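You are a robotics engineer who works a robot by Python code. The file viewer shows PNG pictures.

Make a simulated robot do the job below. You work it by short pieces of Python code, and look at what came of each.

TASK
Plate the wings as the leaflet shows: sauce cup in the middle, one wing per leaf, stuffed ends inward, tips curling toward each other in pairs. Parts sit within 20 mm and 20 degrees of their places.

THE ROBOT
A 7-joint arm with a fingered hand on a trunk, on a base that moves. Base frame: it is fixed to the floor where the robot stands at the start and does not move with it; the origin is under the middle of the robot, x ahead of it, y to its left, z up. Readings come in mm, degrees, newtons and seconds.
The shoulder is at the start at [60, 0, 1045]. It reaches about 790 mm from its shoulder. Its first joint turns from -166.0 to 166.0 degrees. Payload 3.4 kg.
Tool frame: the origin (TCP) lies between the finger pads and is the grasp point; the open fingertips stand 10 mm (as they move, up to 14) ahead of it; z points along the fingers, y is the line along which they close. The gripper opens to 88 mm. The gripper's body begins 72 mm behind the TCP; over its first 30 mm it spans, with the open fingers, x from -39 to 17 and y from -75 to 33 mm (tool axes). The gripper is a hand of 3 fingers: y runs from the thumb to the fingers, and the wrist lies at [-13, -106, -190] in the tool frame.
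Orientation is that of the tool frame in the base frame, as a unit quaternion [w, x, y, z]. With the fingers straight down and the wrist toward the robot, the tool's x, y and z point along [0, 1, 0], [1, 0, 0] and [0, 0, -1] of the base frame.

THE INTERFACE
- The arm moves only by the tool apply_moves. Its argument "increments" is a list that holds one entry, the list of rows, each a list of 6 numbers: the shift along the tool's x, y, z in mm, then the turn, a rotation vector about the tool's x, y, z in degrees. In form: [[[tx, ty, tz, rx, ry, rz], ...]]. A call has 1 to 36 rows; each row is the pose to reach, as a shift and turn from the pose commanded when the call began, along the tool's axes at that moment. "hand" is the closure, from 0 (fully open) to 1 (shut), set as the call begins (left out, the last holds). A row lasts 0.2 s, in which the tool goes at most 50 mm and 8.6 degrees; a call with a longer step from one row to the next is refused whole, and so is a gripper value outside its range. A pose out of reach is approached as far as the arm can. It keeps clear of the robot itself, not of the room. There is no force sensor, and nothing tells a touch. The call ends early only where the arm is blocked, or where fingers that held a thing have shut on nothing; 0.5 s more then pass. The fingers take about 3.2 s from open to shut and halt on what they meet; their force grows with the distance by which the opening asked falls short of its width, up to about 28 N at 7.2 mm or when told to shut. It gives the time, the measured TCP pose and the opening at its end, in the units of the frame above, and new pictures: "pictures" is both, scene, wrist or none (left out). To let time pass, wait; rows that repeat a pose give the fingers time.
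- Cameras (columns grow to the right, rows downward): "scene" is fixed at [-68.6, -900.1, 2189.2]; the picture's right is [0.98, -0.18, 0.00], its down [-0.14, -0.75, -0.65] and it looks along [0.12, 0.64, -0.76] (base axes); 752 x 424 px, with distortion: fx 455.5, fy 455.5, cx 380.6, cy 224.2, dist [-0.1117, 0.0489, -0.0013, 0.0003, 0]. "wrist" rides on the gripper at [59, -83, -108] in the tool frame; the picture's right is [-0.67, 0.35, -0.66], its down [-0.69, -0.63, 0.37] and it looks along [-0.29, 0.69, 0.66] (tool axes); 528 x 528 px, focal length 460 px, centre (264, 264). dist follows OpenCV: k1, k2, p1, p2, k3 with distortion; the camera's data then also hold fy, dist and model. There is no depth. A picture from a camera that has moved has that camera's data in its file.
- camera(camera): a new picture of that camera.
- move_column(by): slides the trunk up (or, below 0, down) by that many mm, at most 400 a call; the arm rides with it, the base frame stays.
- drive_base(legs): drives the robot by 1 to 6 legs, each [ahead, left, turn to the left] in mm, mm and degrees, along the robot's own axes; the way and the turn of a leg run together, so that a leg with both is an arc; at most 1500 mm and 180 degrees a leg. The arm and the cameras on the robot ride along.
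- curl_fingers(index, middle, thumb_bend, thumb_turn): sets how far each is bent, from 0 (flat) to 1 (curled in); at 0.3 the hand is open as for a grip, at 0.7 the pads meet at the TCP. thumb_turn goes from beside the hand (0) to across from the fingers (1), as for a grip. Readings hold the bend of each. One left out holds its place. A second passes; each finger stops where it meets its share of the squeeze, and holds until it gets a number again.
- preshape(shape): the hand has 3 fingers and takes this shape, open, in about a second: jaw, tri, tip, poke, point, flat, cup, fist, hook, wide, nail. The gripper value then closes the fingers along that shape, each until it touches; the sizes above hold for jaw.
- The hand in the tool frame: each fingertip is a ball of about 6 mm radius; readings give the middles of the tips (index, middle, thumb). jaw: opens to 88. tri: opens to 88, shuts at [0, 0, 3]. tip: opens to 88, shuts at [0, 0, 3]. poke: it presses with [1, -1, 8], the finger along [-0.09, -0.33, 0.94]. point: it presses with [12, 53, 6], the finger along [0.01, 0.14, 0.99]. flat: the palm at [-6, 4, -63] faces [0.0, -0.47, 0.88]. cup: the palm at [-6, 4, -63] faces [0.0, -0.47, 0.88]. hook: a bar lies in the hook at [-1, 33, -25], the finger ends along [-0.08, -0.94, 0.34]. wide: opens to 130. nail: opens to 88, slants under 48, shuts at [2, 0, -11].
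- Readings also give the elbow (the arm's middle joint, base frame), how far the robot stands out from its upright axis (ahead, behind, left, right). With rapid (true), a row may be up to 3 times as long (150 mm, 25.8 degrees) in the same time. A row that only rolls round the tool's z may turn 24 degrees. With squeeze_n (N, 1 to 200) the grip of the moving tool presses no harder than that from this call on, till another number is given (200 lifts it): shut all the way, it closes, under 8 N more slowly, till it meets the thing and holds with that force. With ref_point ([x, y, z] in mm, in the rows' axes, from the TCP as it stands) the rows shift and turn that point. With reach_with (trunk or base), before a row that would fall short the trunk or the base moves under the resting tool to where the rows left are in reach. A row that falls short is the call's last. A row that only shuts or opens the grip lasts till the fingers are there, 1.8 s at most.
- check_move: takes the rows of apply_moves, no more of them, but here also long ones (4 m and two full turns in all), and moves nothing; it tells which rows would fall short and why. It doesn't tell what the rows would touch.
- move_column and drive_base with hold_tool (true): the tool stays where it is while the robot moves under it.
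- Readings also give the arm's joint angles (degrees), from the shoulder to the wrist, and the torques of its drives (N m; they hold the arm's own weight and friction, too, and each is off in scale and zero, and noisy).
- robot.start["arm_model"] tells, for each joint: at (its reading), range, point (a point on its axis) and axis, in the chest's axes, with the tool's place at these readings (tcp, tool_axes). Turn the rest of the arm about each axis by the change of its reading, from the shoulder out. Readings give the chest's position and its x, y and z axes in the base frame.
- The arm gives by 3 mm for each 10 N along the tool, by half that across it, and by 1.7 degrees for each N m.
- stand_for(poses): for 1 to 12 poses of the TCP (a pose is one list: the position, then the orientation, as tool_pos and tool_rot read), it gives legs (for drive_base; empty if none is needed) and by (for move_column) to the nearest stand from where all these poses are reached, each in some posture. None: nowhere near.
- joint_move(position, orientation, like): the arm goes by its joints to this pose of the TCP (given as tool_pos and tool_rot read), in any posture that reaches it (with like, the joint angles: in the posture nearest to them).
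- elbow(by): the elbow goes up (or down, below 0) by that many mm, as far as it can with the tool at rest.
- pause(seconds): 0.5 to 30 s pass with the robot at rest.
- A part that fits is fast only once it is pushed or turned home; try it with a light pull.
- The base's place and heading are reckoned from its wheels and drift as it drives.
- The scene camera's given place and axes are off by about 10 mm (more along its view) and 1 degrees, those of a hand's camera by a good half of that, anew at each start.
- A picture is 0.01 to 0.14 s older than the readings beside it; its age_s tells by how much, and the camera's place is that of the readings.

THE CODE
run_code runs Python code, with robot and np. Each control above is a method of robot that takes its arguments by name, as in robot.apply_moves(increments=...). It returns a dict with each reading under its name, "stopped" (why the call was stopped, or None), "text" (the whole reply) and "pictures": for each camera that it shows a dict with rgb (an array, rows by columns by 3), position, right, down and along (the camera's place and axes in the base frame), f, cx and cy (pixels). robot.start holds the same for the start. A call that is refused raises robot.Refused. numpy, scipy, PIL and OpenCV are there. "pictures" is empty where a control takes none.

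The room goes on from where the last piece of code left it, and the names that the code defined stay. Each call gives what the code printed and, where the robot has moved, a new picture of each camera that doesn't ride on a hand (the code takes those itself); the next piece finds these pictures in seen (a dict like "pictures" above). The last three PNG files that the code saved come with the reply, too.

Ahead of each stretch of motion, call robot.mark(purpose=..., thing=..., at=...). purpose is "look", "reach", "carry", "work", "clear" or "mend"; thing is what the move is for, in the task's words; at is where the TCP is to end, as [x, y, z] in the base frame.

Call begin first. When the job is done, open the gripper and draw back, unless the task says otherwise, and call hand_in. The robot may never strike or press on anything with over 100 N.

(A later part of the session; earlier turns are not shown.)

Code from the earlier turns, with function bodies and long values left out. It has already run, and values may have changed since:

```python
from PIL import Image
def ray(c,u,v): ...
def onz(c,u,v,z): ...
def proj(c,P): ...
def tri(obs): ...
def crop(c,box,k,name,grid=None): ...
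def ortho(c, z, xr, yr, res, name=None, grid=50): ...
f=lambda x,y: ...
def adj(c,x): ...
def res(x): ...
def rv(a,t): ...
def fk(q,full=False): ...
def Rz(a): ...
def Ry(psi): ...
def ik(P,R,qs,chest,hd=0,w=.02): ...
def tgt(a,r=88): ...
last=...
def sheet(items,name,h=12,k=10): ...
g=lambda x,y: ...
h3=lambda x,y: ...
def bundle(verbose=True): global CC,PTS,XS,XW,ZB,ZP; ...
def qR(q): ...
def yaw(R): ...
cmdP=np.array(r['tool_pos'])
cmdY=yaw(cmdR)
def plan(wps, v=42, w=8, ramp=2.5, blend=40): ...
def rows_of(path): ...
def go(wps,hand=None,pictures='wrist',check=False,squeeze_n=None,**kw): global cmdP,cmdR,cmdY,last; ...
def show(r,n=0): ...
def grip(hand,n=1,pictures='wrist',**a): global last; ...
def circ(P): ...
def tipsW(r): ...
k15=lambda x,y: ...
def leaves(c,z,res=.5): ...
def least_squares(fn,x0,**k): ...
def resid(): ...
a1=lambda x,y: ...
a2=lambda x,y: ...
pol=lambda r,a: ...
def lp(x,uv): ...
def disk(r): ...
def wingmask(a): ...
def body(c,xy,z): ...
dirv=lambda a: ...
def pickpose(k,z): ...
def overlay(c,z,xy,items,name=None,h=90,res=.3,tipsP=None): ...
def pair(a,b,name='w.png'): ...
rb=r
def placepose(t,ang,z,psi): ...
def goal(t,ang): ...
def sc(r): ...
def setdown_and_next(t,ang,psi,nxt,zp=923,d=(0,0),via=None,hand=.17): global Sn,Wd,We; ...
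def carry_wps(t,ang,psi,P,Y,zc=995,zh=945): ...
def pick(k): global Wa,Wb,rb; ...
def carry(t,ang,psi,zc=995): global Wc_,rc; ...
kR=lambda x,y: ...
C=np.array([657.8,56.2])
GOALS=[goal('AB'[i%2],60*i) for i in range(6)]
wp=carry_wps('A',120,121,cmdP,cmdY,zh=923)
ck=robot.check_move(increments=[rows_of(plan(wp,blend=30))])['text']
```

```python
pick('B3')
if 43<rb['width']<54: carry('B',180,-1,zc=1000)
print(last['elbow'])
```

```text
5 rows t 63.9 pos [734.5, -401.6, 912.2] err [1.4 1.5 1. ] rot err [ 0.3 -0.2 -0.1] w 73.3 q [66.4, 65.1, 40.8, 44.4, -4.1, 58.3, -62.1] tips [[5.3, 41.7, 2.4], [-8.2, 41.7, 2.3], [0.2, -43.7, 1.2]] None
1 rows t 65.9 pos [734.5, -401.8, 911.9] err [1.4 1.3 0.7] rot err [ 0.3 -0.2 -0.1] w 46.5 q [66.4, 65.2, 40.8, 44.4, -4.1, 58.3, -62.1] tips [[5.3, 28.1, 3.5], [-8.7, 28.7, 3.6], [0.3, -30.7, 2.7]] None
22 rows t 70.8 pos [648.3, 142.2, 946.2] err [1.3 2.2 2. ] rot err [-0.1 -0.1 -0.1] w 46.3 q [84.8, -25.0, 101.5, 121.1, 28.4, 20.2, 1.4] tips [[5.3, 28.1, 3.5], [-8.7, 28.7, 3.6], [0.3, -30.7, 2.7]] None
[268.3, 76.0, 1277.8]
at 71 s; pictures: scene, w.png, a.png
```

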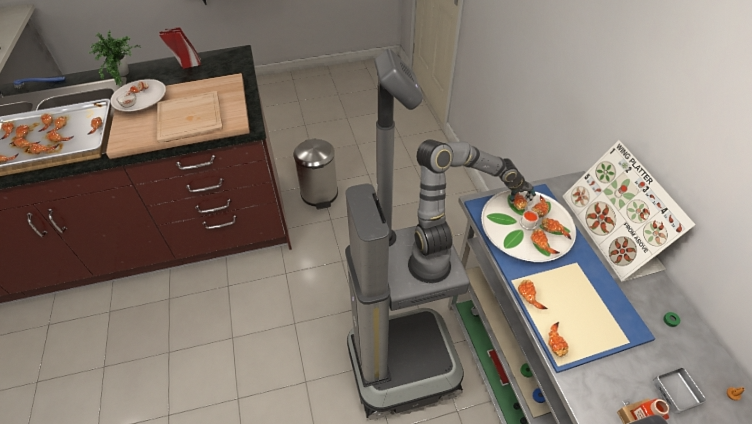

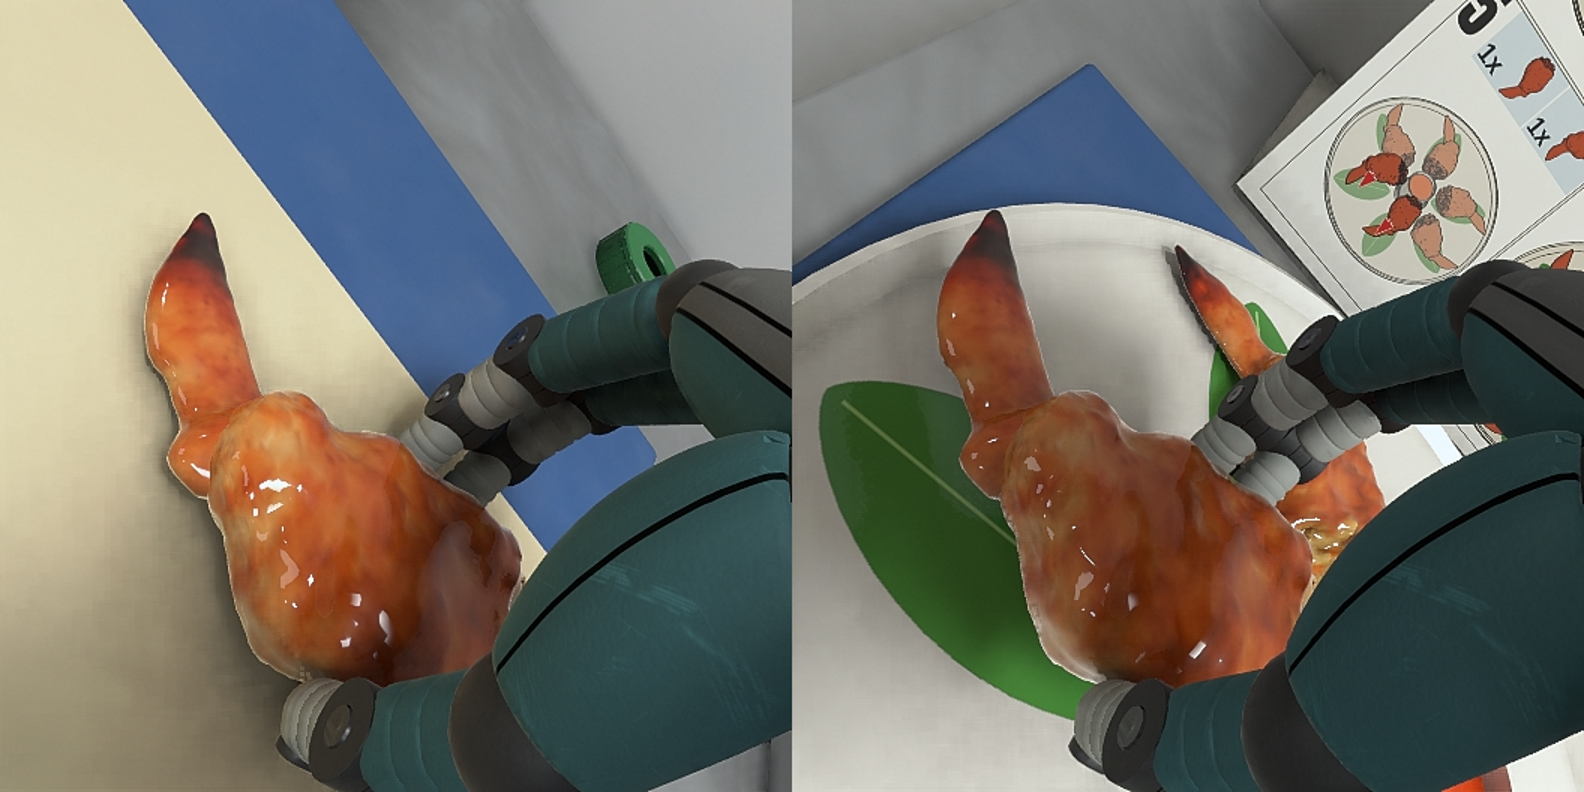

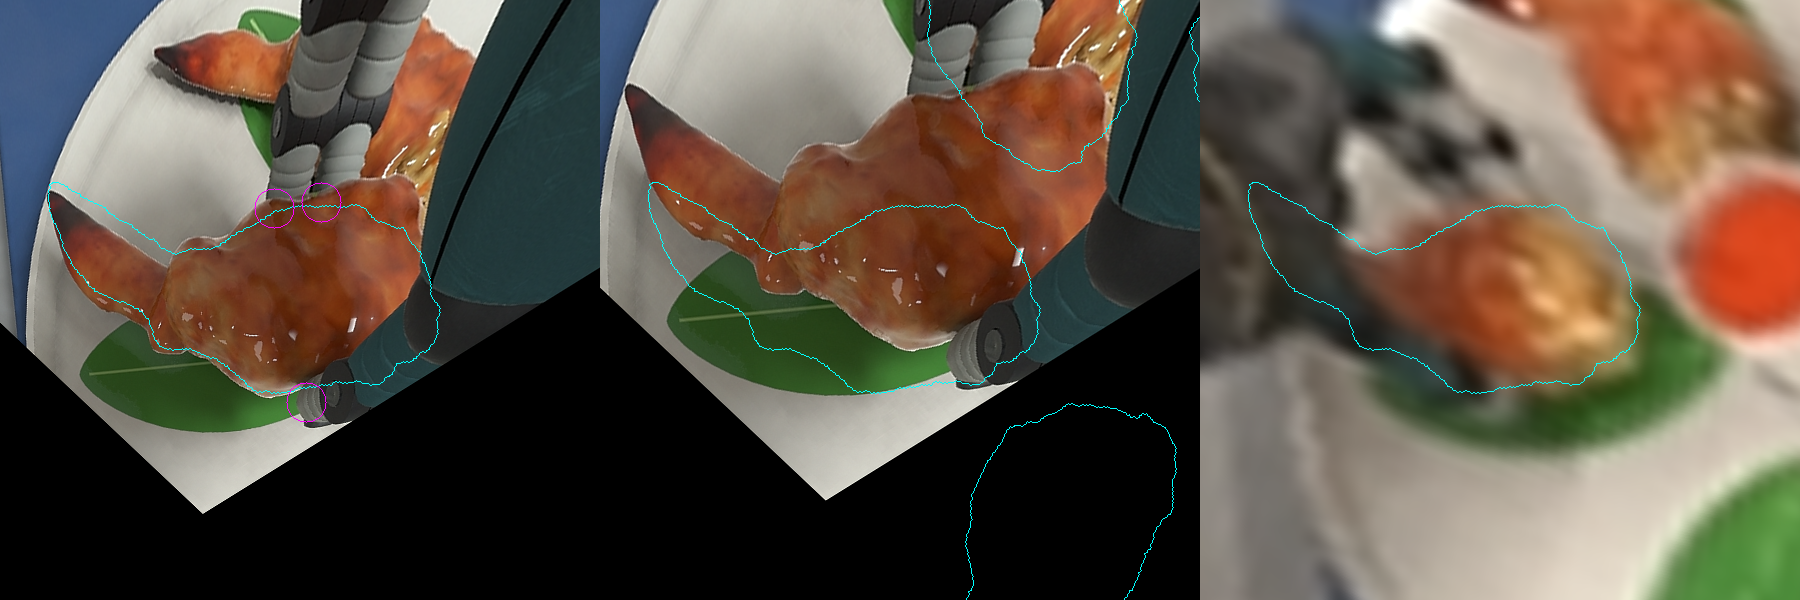

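```python
def chain(seq):
    out=[]
    for p in seq: out+=[np.r_[p[:2],995,p[3]],p,np.r_[p[:2],995,p[3]]]
    return out
path=[placepose('B',180,922.3,-1),placepose('B',180,995,-1)]+chain([pickpose('A1',912),placepose('A',240,922,-119),pickpose('B1',912),placepose('B',300,922,119)])
ck=robot.check_move(increments=[rows_of(np.array(path))])['text'];print(ck)
if 'every row is in reach' in ck:
    setdown_and_next('B',180,-1.5,'A1',zp=922.3,d=(0,-1))
    print(last['elbow'])
```

```text
every row is in reach
fingertips at the last pose, as now bent (base frame): [[570.0, 27.0, 993.0], [582.0, 35.0, 993.0], [608.0, -19.0, 993.0]]
3 rows t 72.5 pos [649.6, 140.2, 922.3] err [2.6 1.2 0.8] rot err [-0.1 -0.2  0.1] w 46.3 q [90.6, -25.7, 108.4, 122.4, 30.9, 16.1, -0.1] tips [[5.3, 28.1, 3.5], [-8.7, 28.7, 3.6], [0.3, -30.7, 2.7]] None
1 rows t 73.6 pos [649.6, 140.0, 922.4] err [2.6 1.  0.9] rot err [-0.1 -0.2  0.1] w 74.7 q [90.6, -25.7, 108.4, 122.4, 30.9, 16.1, -0.1] tips [[4.7, 42.3, 2.9], [-8.8, 42.4, 3.7], [-0.5, -43.0, 3.0]] None
14 rows t 77.4 pos [542.8, -216.9, 955.9] err [2.  0.1 1.7] rot err [-0.2  0.   0. ] w 74.9 q [45.2, -9.3, -4.3, 136.7, 47.1, 33.9, -80.5] tips [[5.2, 43.4, 2.8], [-8.6, 43.4, 4.0], [-0.5, -43.0, 3.0]] None
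[247.1, -38.5, 1307.2]
at 77 s; pictures: scene, w.png, a.png
```

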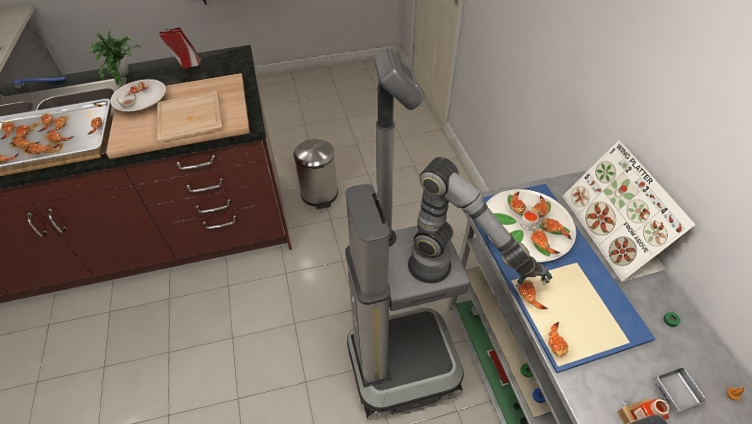

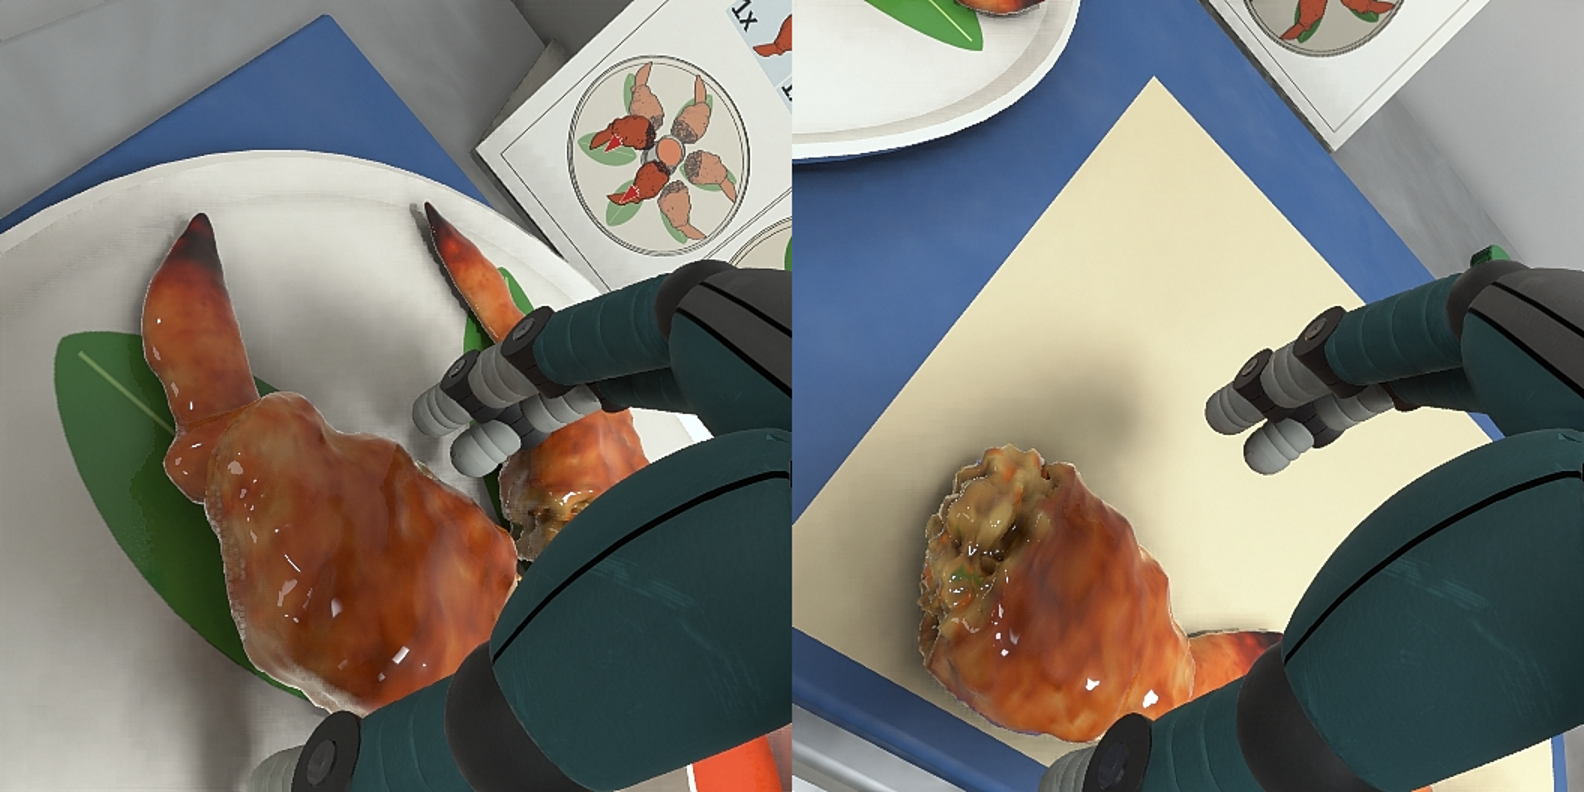

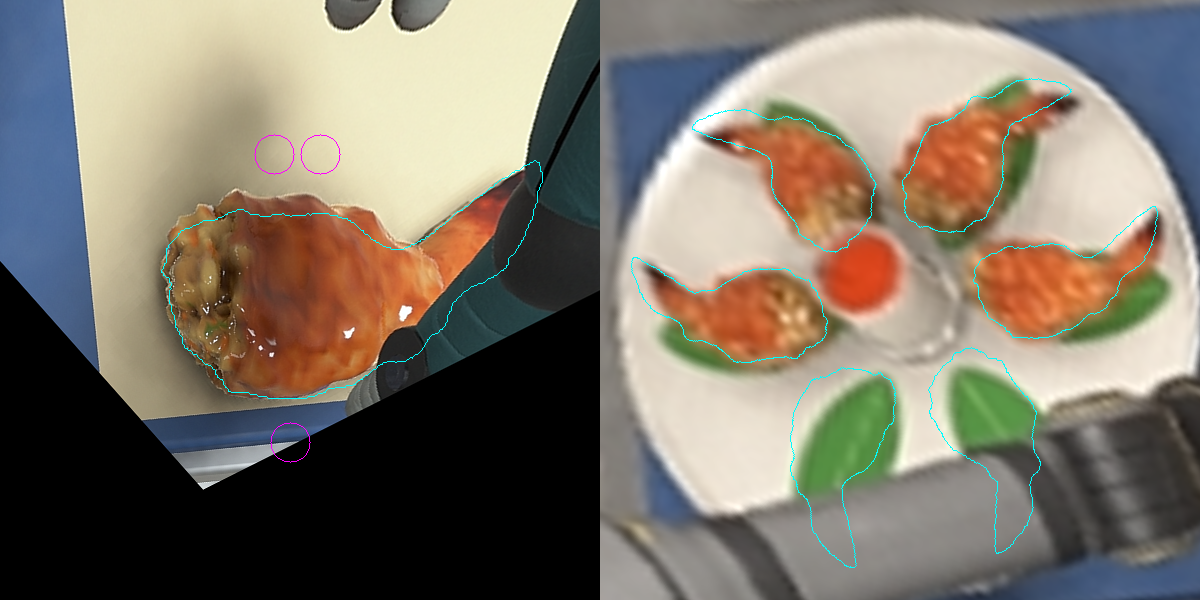

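```python
pick('A1')
if 43<rb['width']<54: carry('A',240,-119)
print(last['elbow'])
```

```text
5 rows t 78.9 pos [544.0, -216.8, 913.7] err [3.2 0.2 2.5] rot err [-0.2  0.2  0. ] w 74.9 q [43.1, -2.5, -6.3, 139.4, 60.6, 28.4, -95.8] tips [[5.2, 43.4, 2.8], [-8.6, 43.4, 4.0], [-0.5, -43.0, 3.0]] None
1 rows t 81.0 pos [544.1, -216.8, 913.6] err [3.3 0.2 2.4] rot err [-0.2  0.2  0. ] w 47.4 q [43.1, -2.4, -6.3, 139.4, 60.6, 28.4, -95.8] tips [[5.7, 27.8, 3.5], [-10.1, 26.4, 3.3], [0.0, -33.8, 2.0]] None
20 rows t 86.8 pos [582.1, 91.8, 945.0] err [1.2 0.2 0.8] rot err [0.1 0.1 0.3] w 46.9 q [97.0, -63.6, 95.1, 95.2, 29.1, 95.1, 108.5] tips [[5.2, 25.6, 4.1], [-10.1, 26.4, 3.3], [-0.7, -35.1, 2.2]] None
[298.8, 191.6, 1155.4]
at 87 s; pictures: scene, w.png, a.png
```

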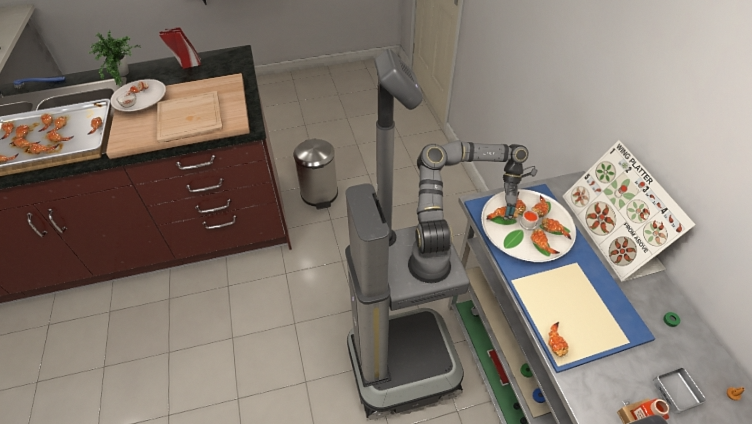

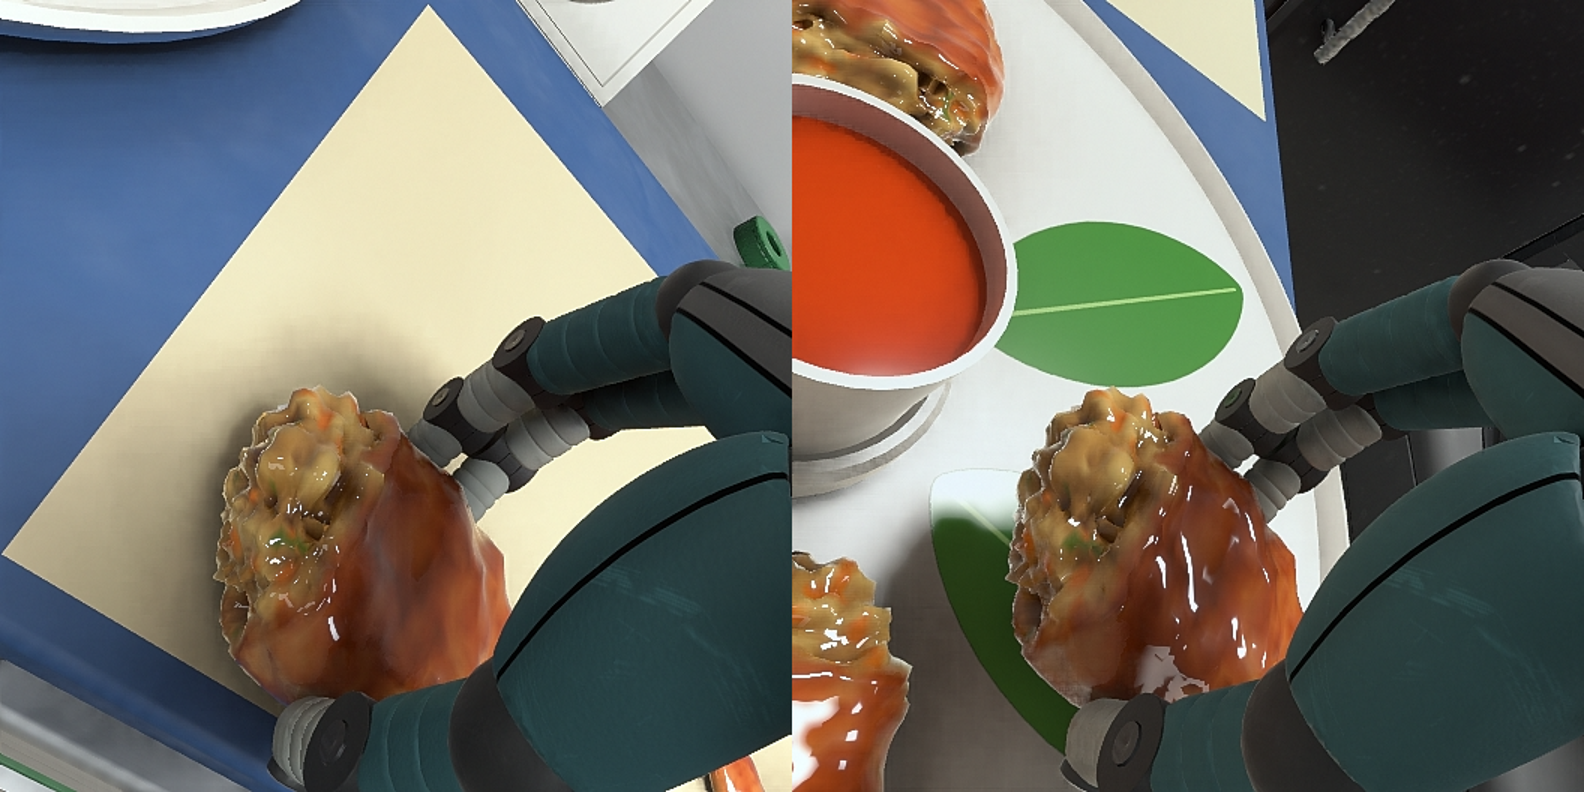

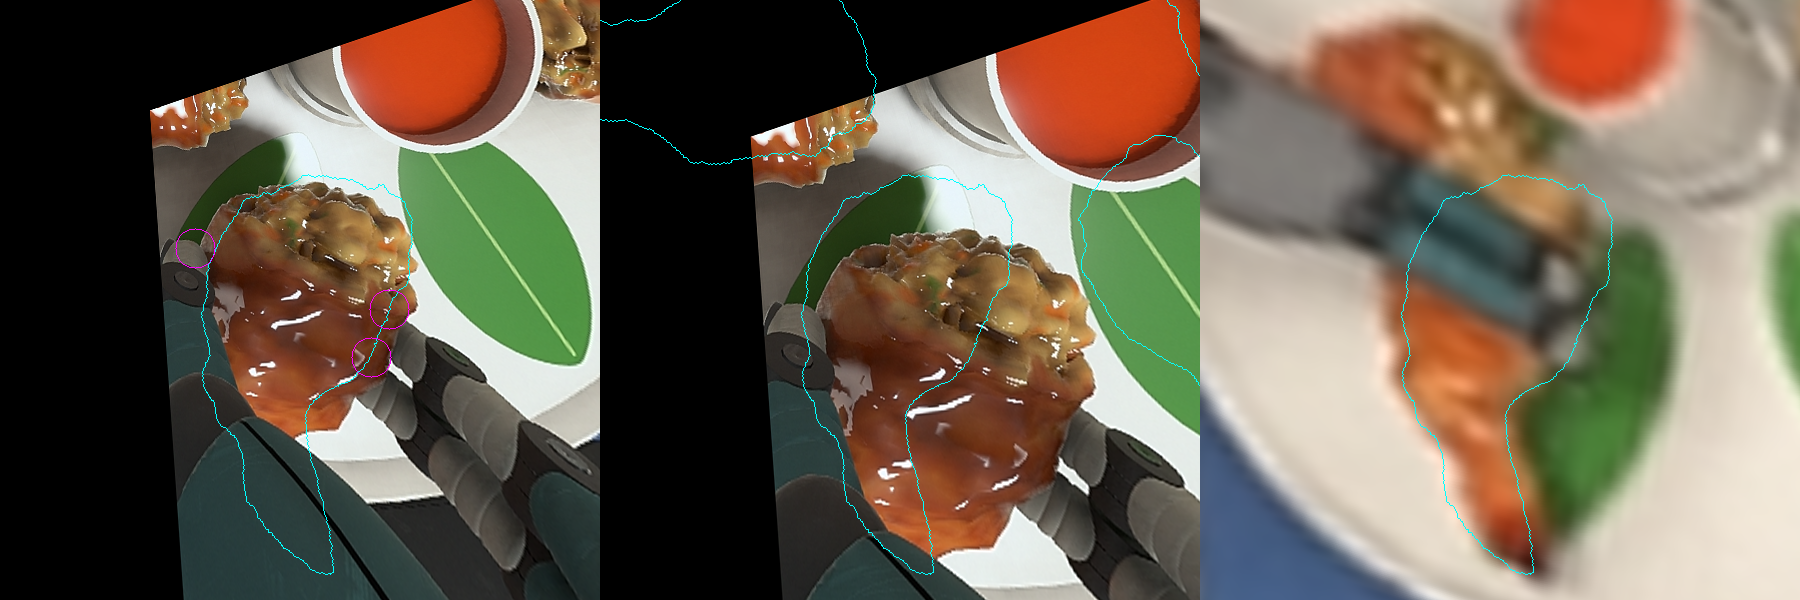

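```python
setdown_and_next('A',240,-120,'B1',zp=924,d=(-1.2,-2.6))
print(last['elbow'])
```

```text
3 rows t 87.8 pos [581.4, 89.3, 925.6] err [1.7 0.3 2.4] rot err [-0.  -0.1  0.1] w 47.2 q [97.5, -65.4, 97.0, 96.5, 31.1, 93.3, 109.8] tips [[5.2, 25.6, 4.1], [-10.1, 26.4, 3.3], [-1.0, -34.8, 2.6]] None
1 rows t 89.0 pos [581.7, 89.3, 925.1] err [2.  0.3 1.9] rot err [-0.  -0.1  0.2] w 73.5 q [97.6, -65.4, 97.0, 96.5, 31.1, 93.2, 109.8] tips [[4.9, 42.3, 3.0], [-10.1, 41.1, 2.4], [-0.4, -44.3, 3.3]] None
19 rows t 94.1 pos [560.2, -418.7, 954.3] err [0.3 0.3 0.1] rot err [-0.2  0.2  0.1] w 72.6 q [68.9, 27.6, 2.2, 90.3, 41.6, 53.3, -88.9] tips [[4.9, 42.9, 3.1], [-10.5, 41.9, 2.9], [0.1, -43.2, 2.4]] None
[319.1, -180.2, 1262.3]
at 94 s; pictures: scene, w.png, a.png
```

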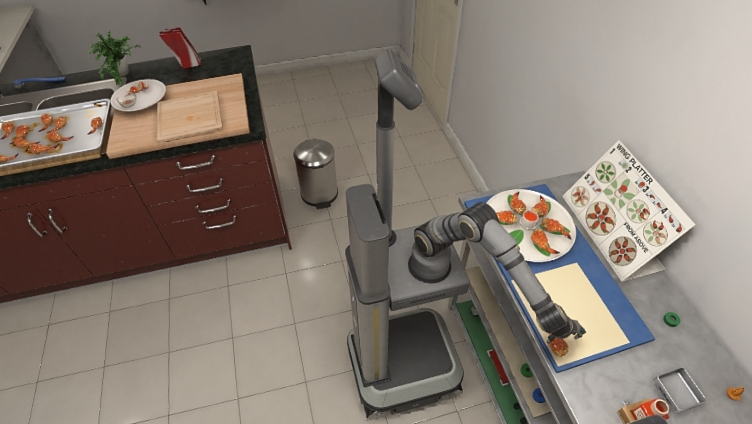

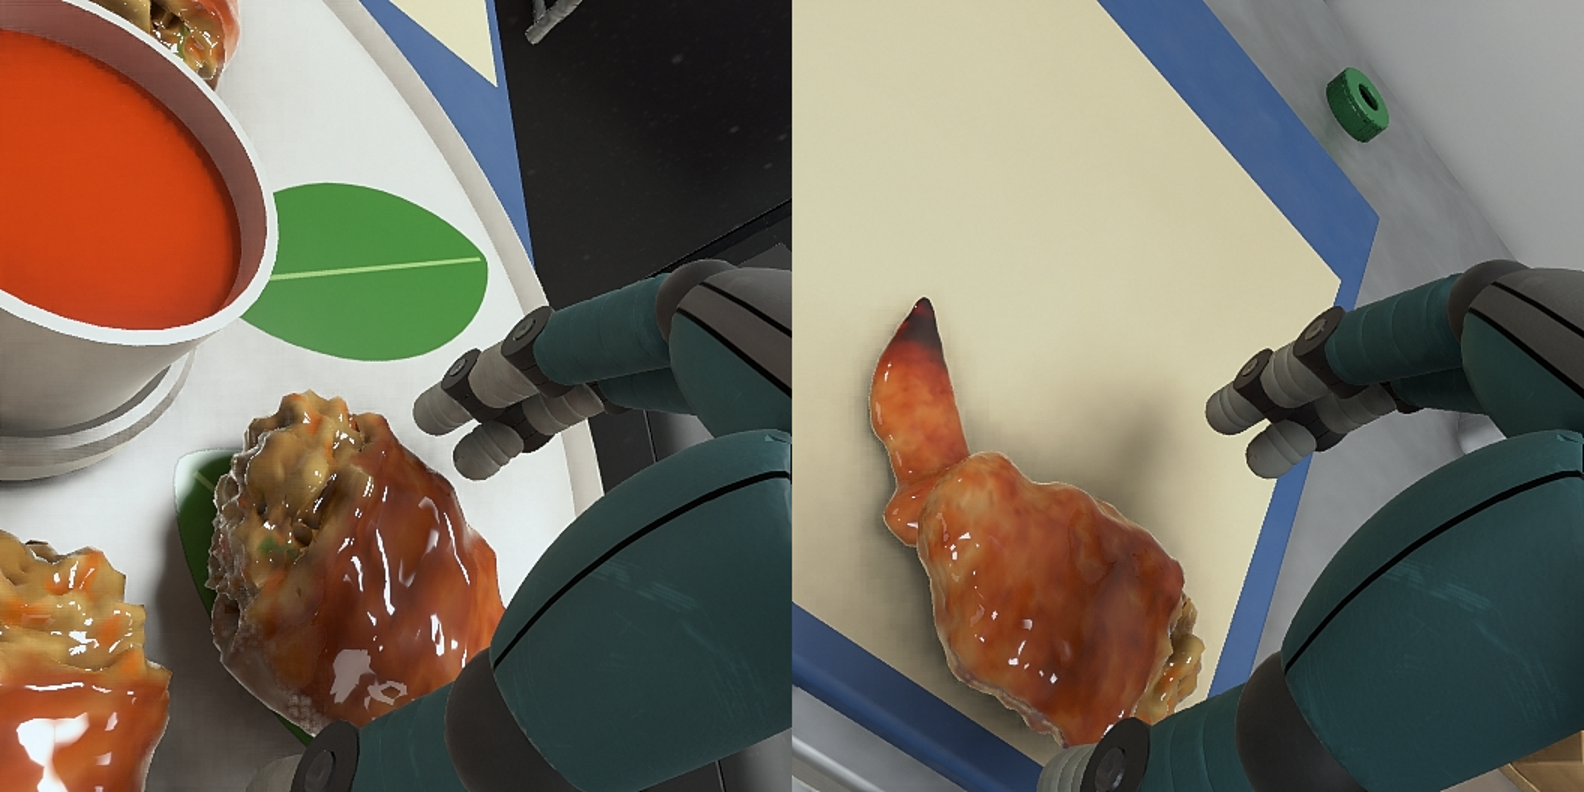

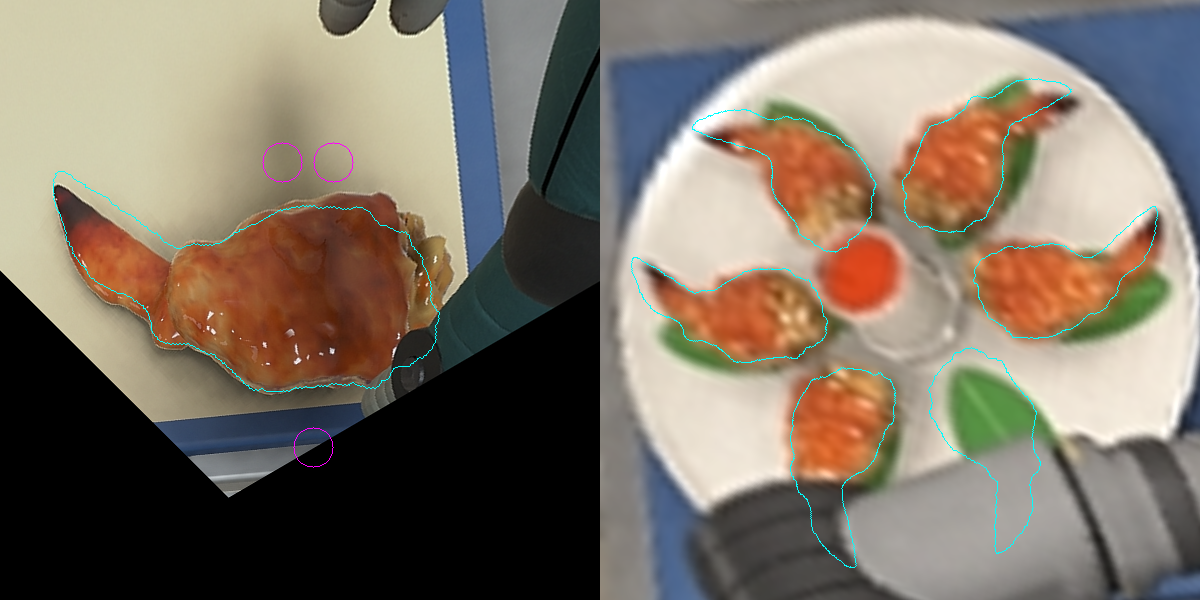

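```python
pick('B1')
if 43<rb['width']<54: carry('B',300,118.5)
print(last['elbow'])
```

```text
5 rows t 95.6 pos [561.8, -419.8, 911.8] err [ 1.9 -0.8  0.6] rot err [-0.2  0.2  0.1] w 72.6 q [69.8, 31.9, 3.4, 92.4, 44.2, 48.3, -94.1] tips [[4.9, 42.9, 3.1], [-10.5, 41.9, 2.9], [0.1, -43.2, 2.4]] None
1 rows t 97.2 pos [561.7, -419.9, 911.6] err [ 1.8 -0.9  0.4] rot err [-0.2  0.2  0.1] w 47.3 q [69.8, 31.9, 3.4, 92.5, 44.2, 48.3, -94.1] tips [[5.0, 29.5, 3.1], [-9.3, 30.0, 2.8], [0.0, -31.1, 2.7]] None
21 rows t 102.3 pos [589.0, 7.5, 946.6] err [0.6 1.3 2.4] rot err [ 0.1 -0.1 -0.4] w 45.5 q [35.2, 24.3, 31.6, 101.6, 18.3, 79.5, -130.0] tips [[5.2, 29.3, 3.9], [-10.0, 29.2, 3.0], [1.0, -30.8, 2.4]] None
[381.0, -95.7, 1271.6]
at 102 s; pictures: scene, w.png, a.png
```

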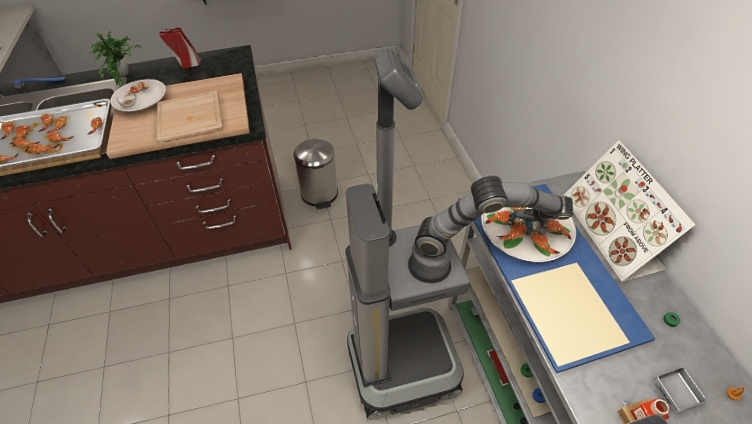

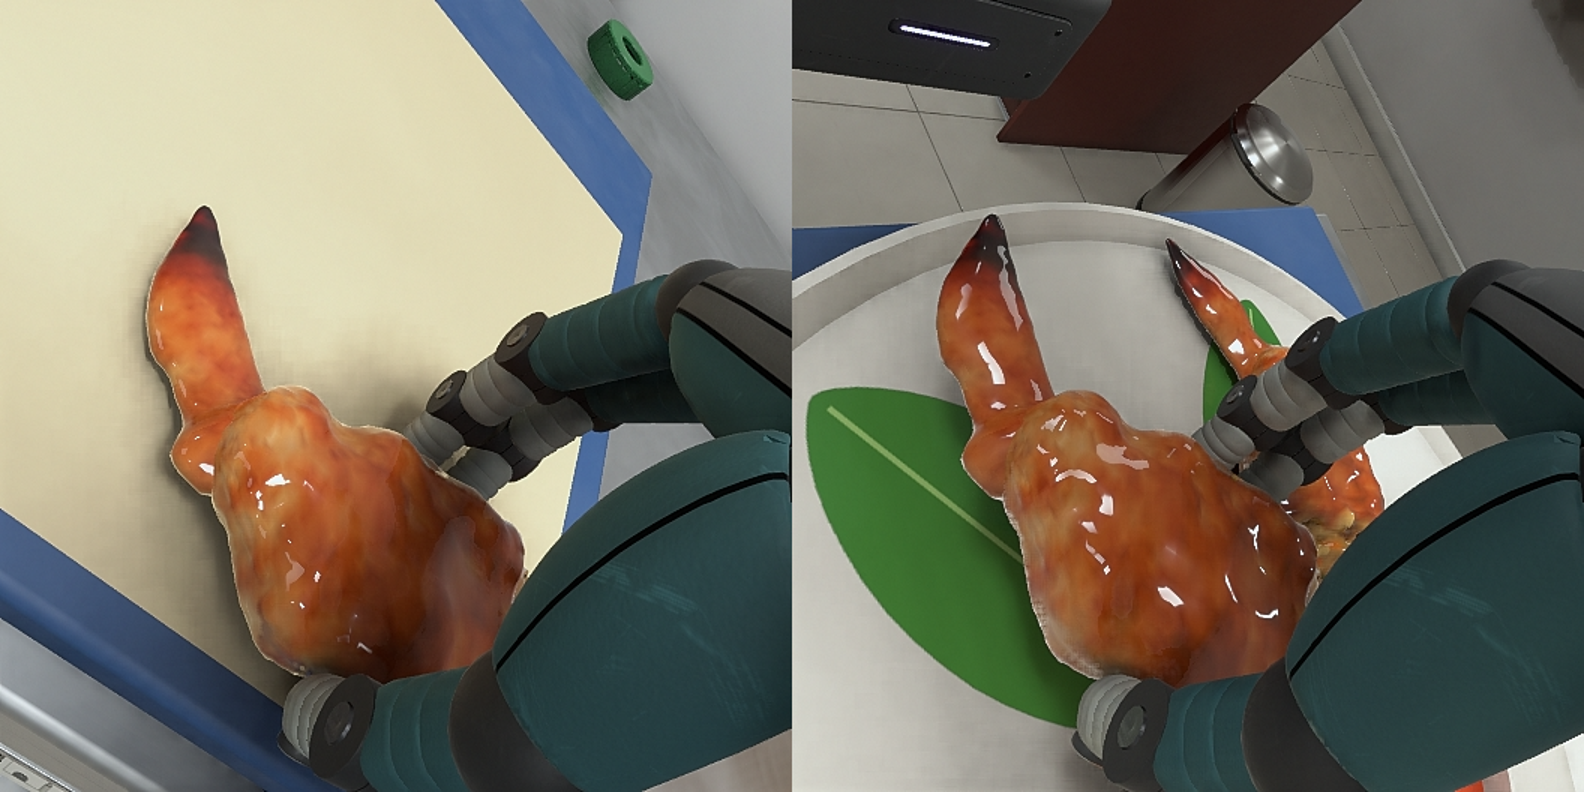

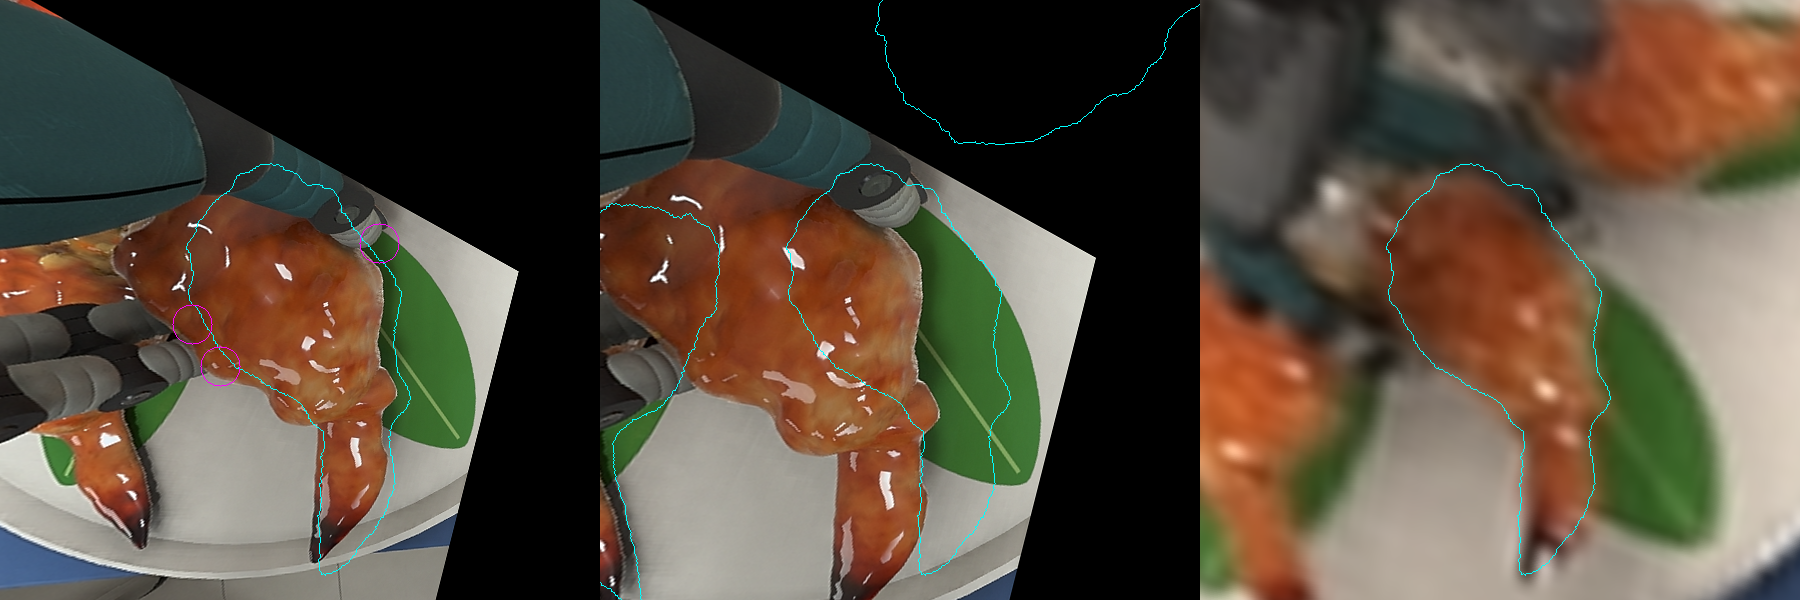

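```python
go([placepose('B',300,922,119)],v=12,ramp=1.5,pictures=None)
robot.mark(purpose="clear",thing="wing",at=[560,-230,1150])
r=grip(.17);Wd=r['pictures']['wrist']
wp=[np.r_[cmdP[:2],1010,cmdY],(560,-230,1150,60)]
ck=robot.check_move(increments=[rows_of(plan(wp,blend=35))])['text'];print(ck)
if 'every row is in reach' in ck:
    r=go(wp,blend=35,pictures='both');We=r['pictures']['wrist'];Sn=sc(r)
    pair(Wd,We)
    a=overlay(adj(We,XW),ZP+9,C,GOALS,h=180,res=.5);b=overlay(Sn,ZP+9,C,GOALS,h=180,res=.5)
    Image.fromarray(np.hstack([a[:720,:720],b[:720,:720]])).save('a.png')
```

```text
4 rows t 103.7 pos [589.3, 6.4, 923.6] err [0.9 0.2 2.4] rot err [ 0.1 -0.1 -0.4] w 45.5 q [34.6, 27.0, 31.1, 102.7, 17.1, 76.2, -131.3] tips [[5.2, 29.3, 3.9], [-10.0, 29.2, 3.0], [1.0, -30.8, 2.4]] None
1 rows t 105.1 pos [589.2, 6.5, 923.3] err [0.8 0.3 2.1] rot err [ 0.1 -0.1 -0.4] w 73.1 q [34.6, 27.0, 31.1, 102.8, 17.1, 76.1, -131.3] tips [[5.3, 42.2, 3.7], [-9.6, 43.7, 3.2], [-0.1, -44.0, 2.1]] None
every row is in reach
fingertips at the last pose, as now bent (base frame): [[578.0, -191.0, 1147.0], [592.0, -197.0, 1148.0], [539.0, -268.0, 1149.0]]
13 rows t 108.2 pos [562.4, -228.9, 1152.0] err [2.4 1.1 2. ] rot err [ 0.1 -0.  -0. ] w 73.2 q [60.3, 10.4, 10.5, 77.7, 34.4, 101.2, -101.4] tips [[5.3, 42.2, 3.7], [-9.6, 43.7, 3.2], [-0.1, -44.0, 2.1]] None
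at 108 s; pictures: scene, w.png, a.png
```

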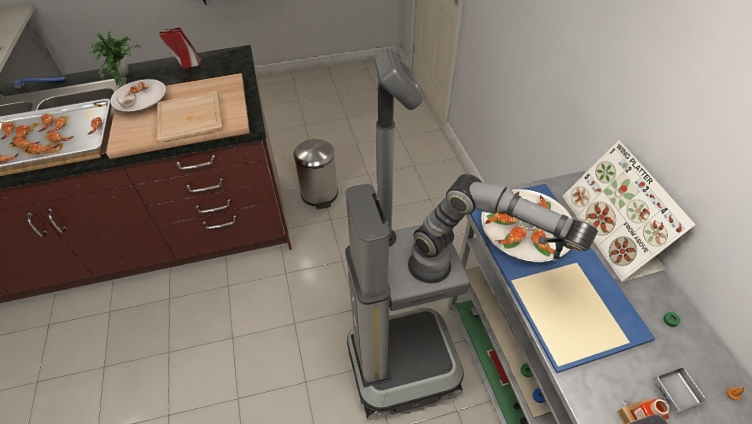

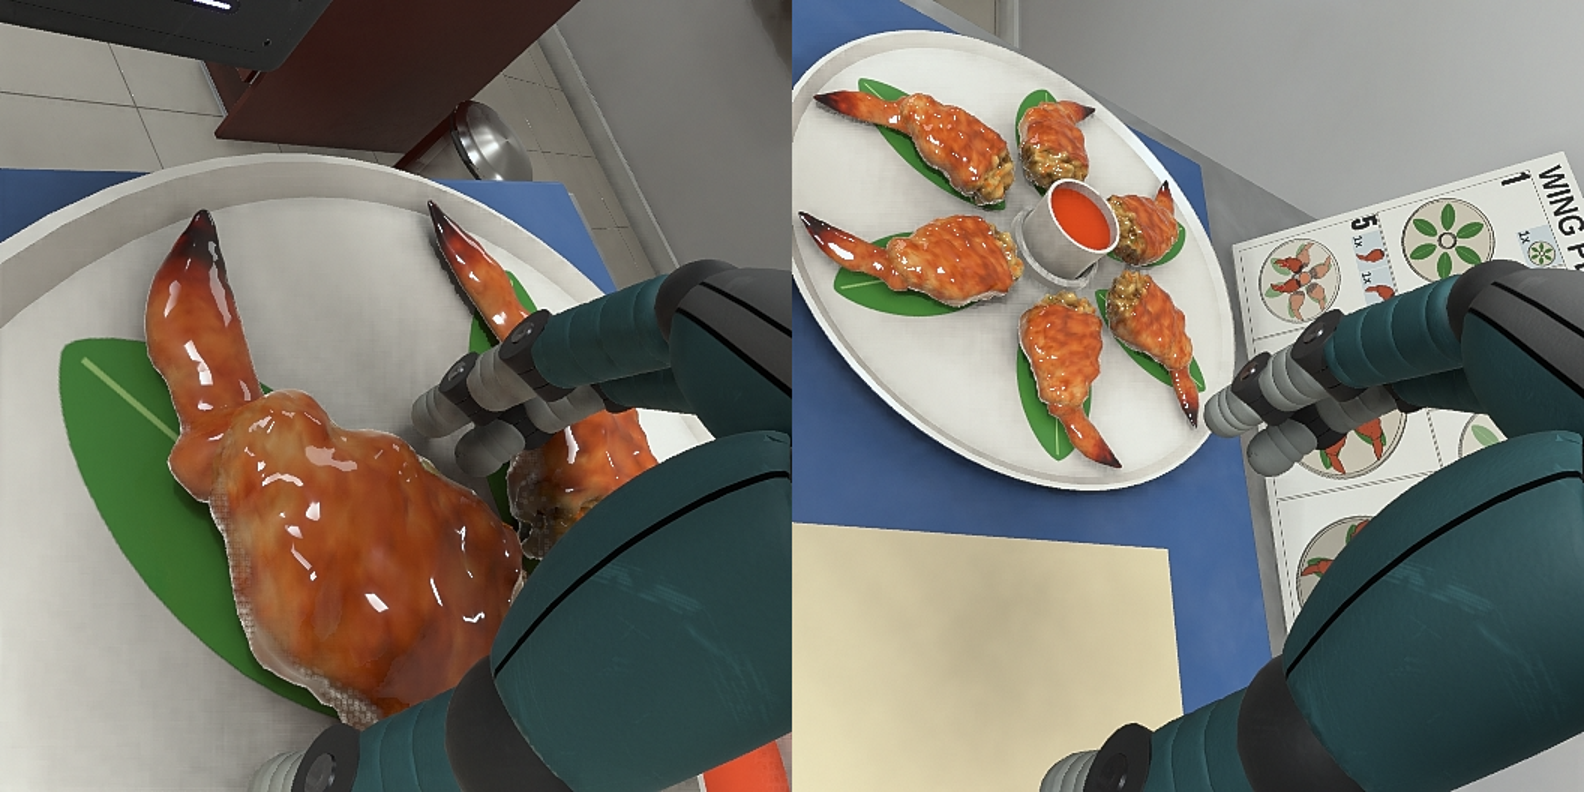

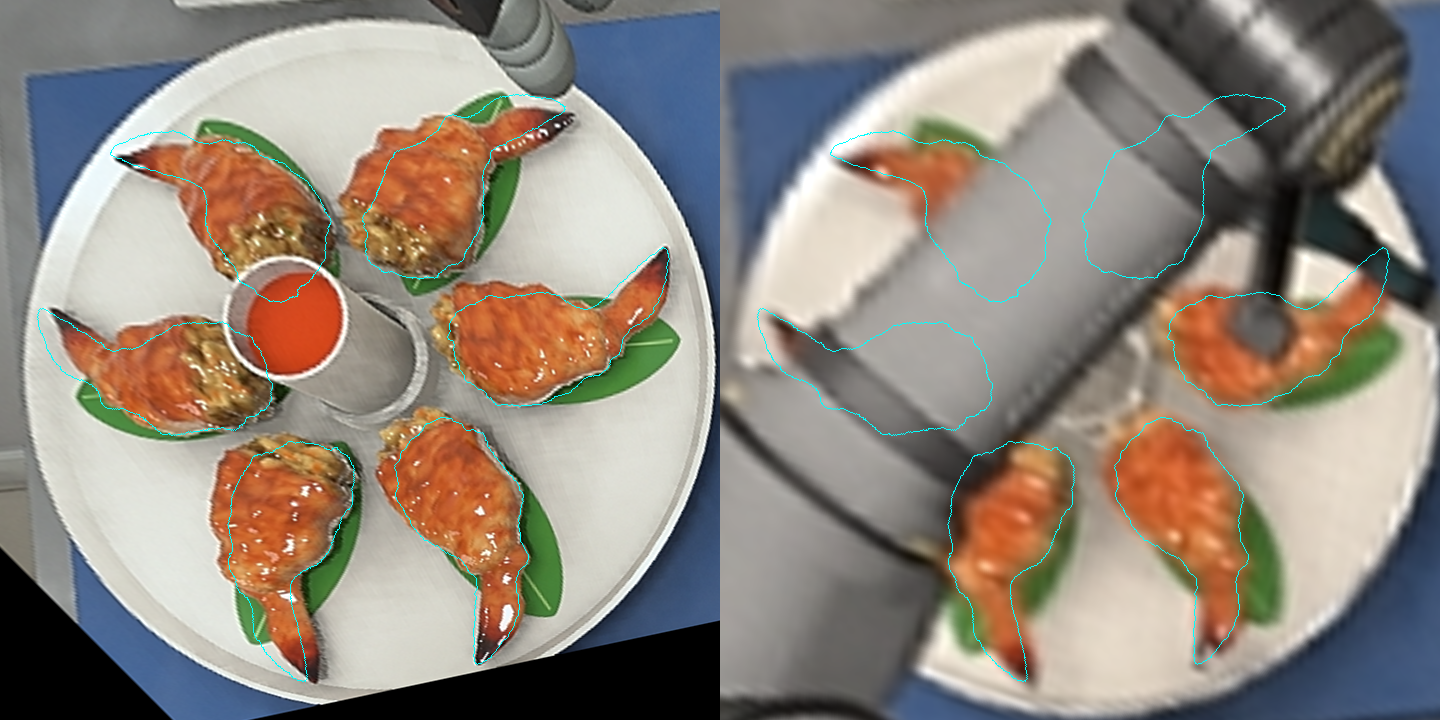

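```python
Wf=adj(We,XW)
tp=[(1121,467),(1196,428),(1166,180),(1096,110),(814,96),(798,213)]
for (t,gl),uv in zip(GOALS,tp):
    b=body(Wf,gl[:2],ZP+15);T=onz(Wf,*kR(*uv),ZP+8)[:2];d=T-b
    an=np.degrees(np.arctan2(d[0],-d[1]))+(-30.6 if t=='A' else 30.6)
    print(t,round(gl[2]),'off mm',round(np.linalg.norm(b-gl[:2]),1),'deg',round((an-gl[2]+180)%360-180,1))
print('cup',onz(Wf,*kR(1084,217),ZP+45)[:2]-C)
```

```text
A 6 off mm 1.5 deg -0.1
B 66 off mm 1.9 deg -2.1
A 126 off mm 3.5 deg 3.0
B 186 off mm 1.9 deg -3.4
A 246 off mm 0.3 deg 2.1
B 306 off mm 2.0 deg 0.5
cup [-1.4 -2.2]
at 108 s; pictures: none, as the robot has not moved
```

Request:
hand_in()

```text
Handed in.
```

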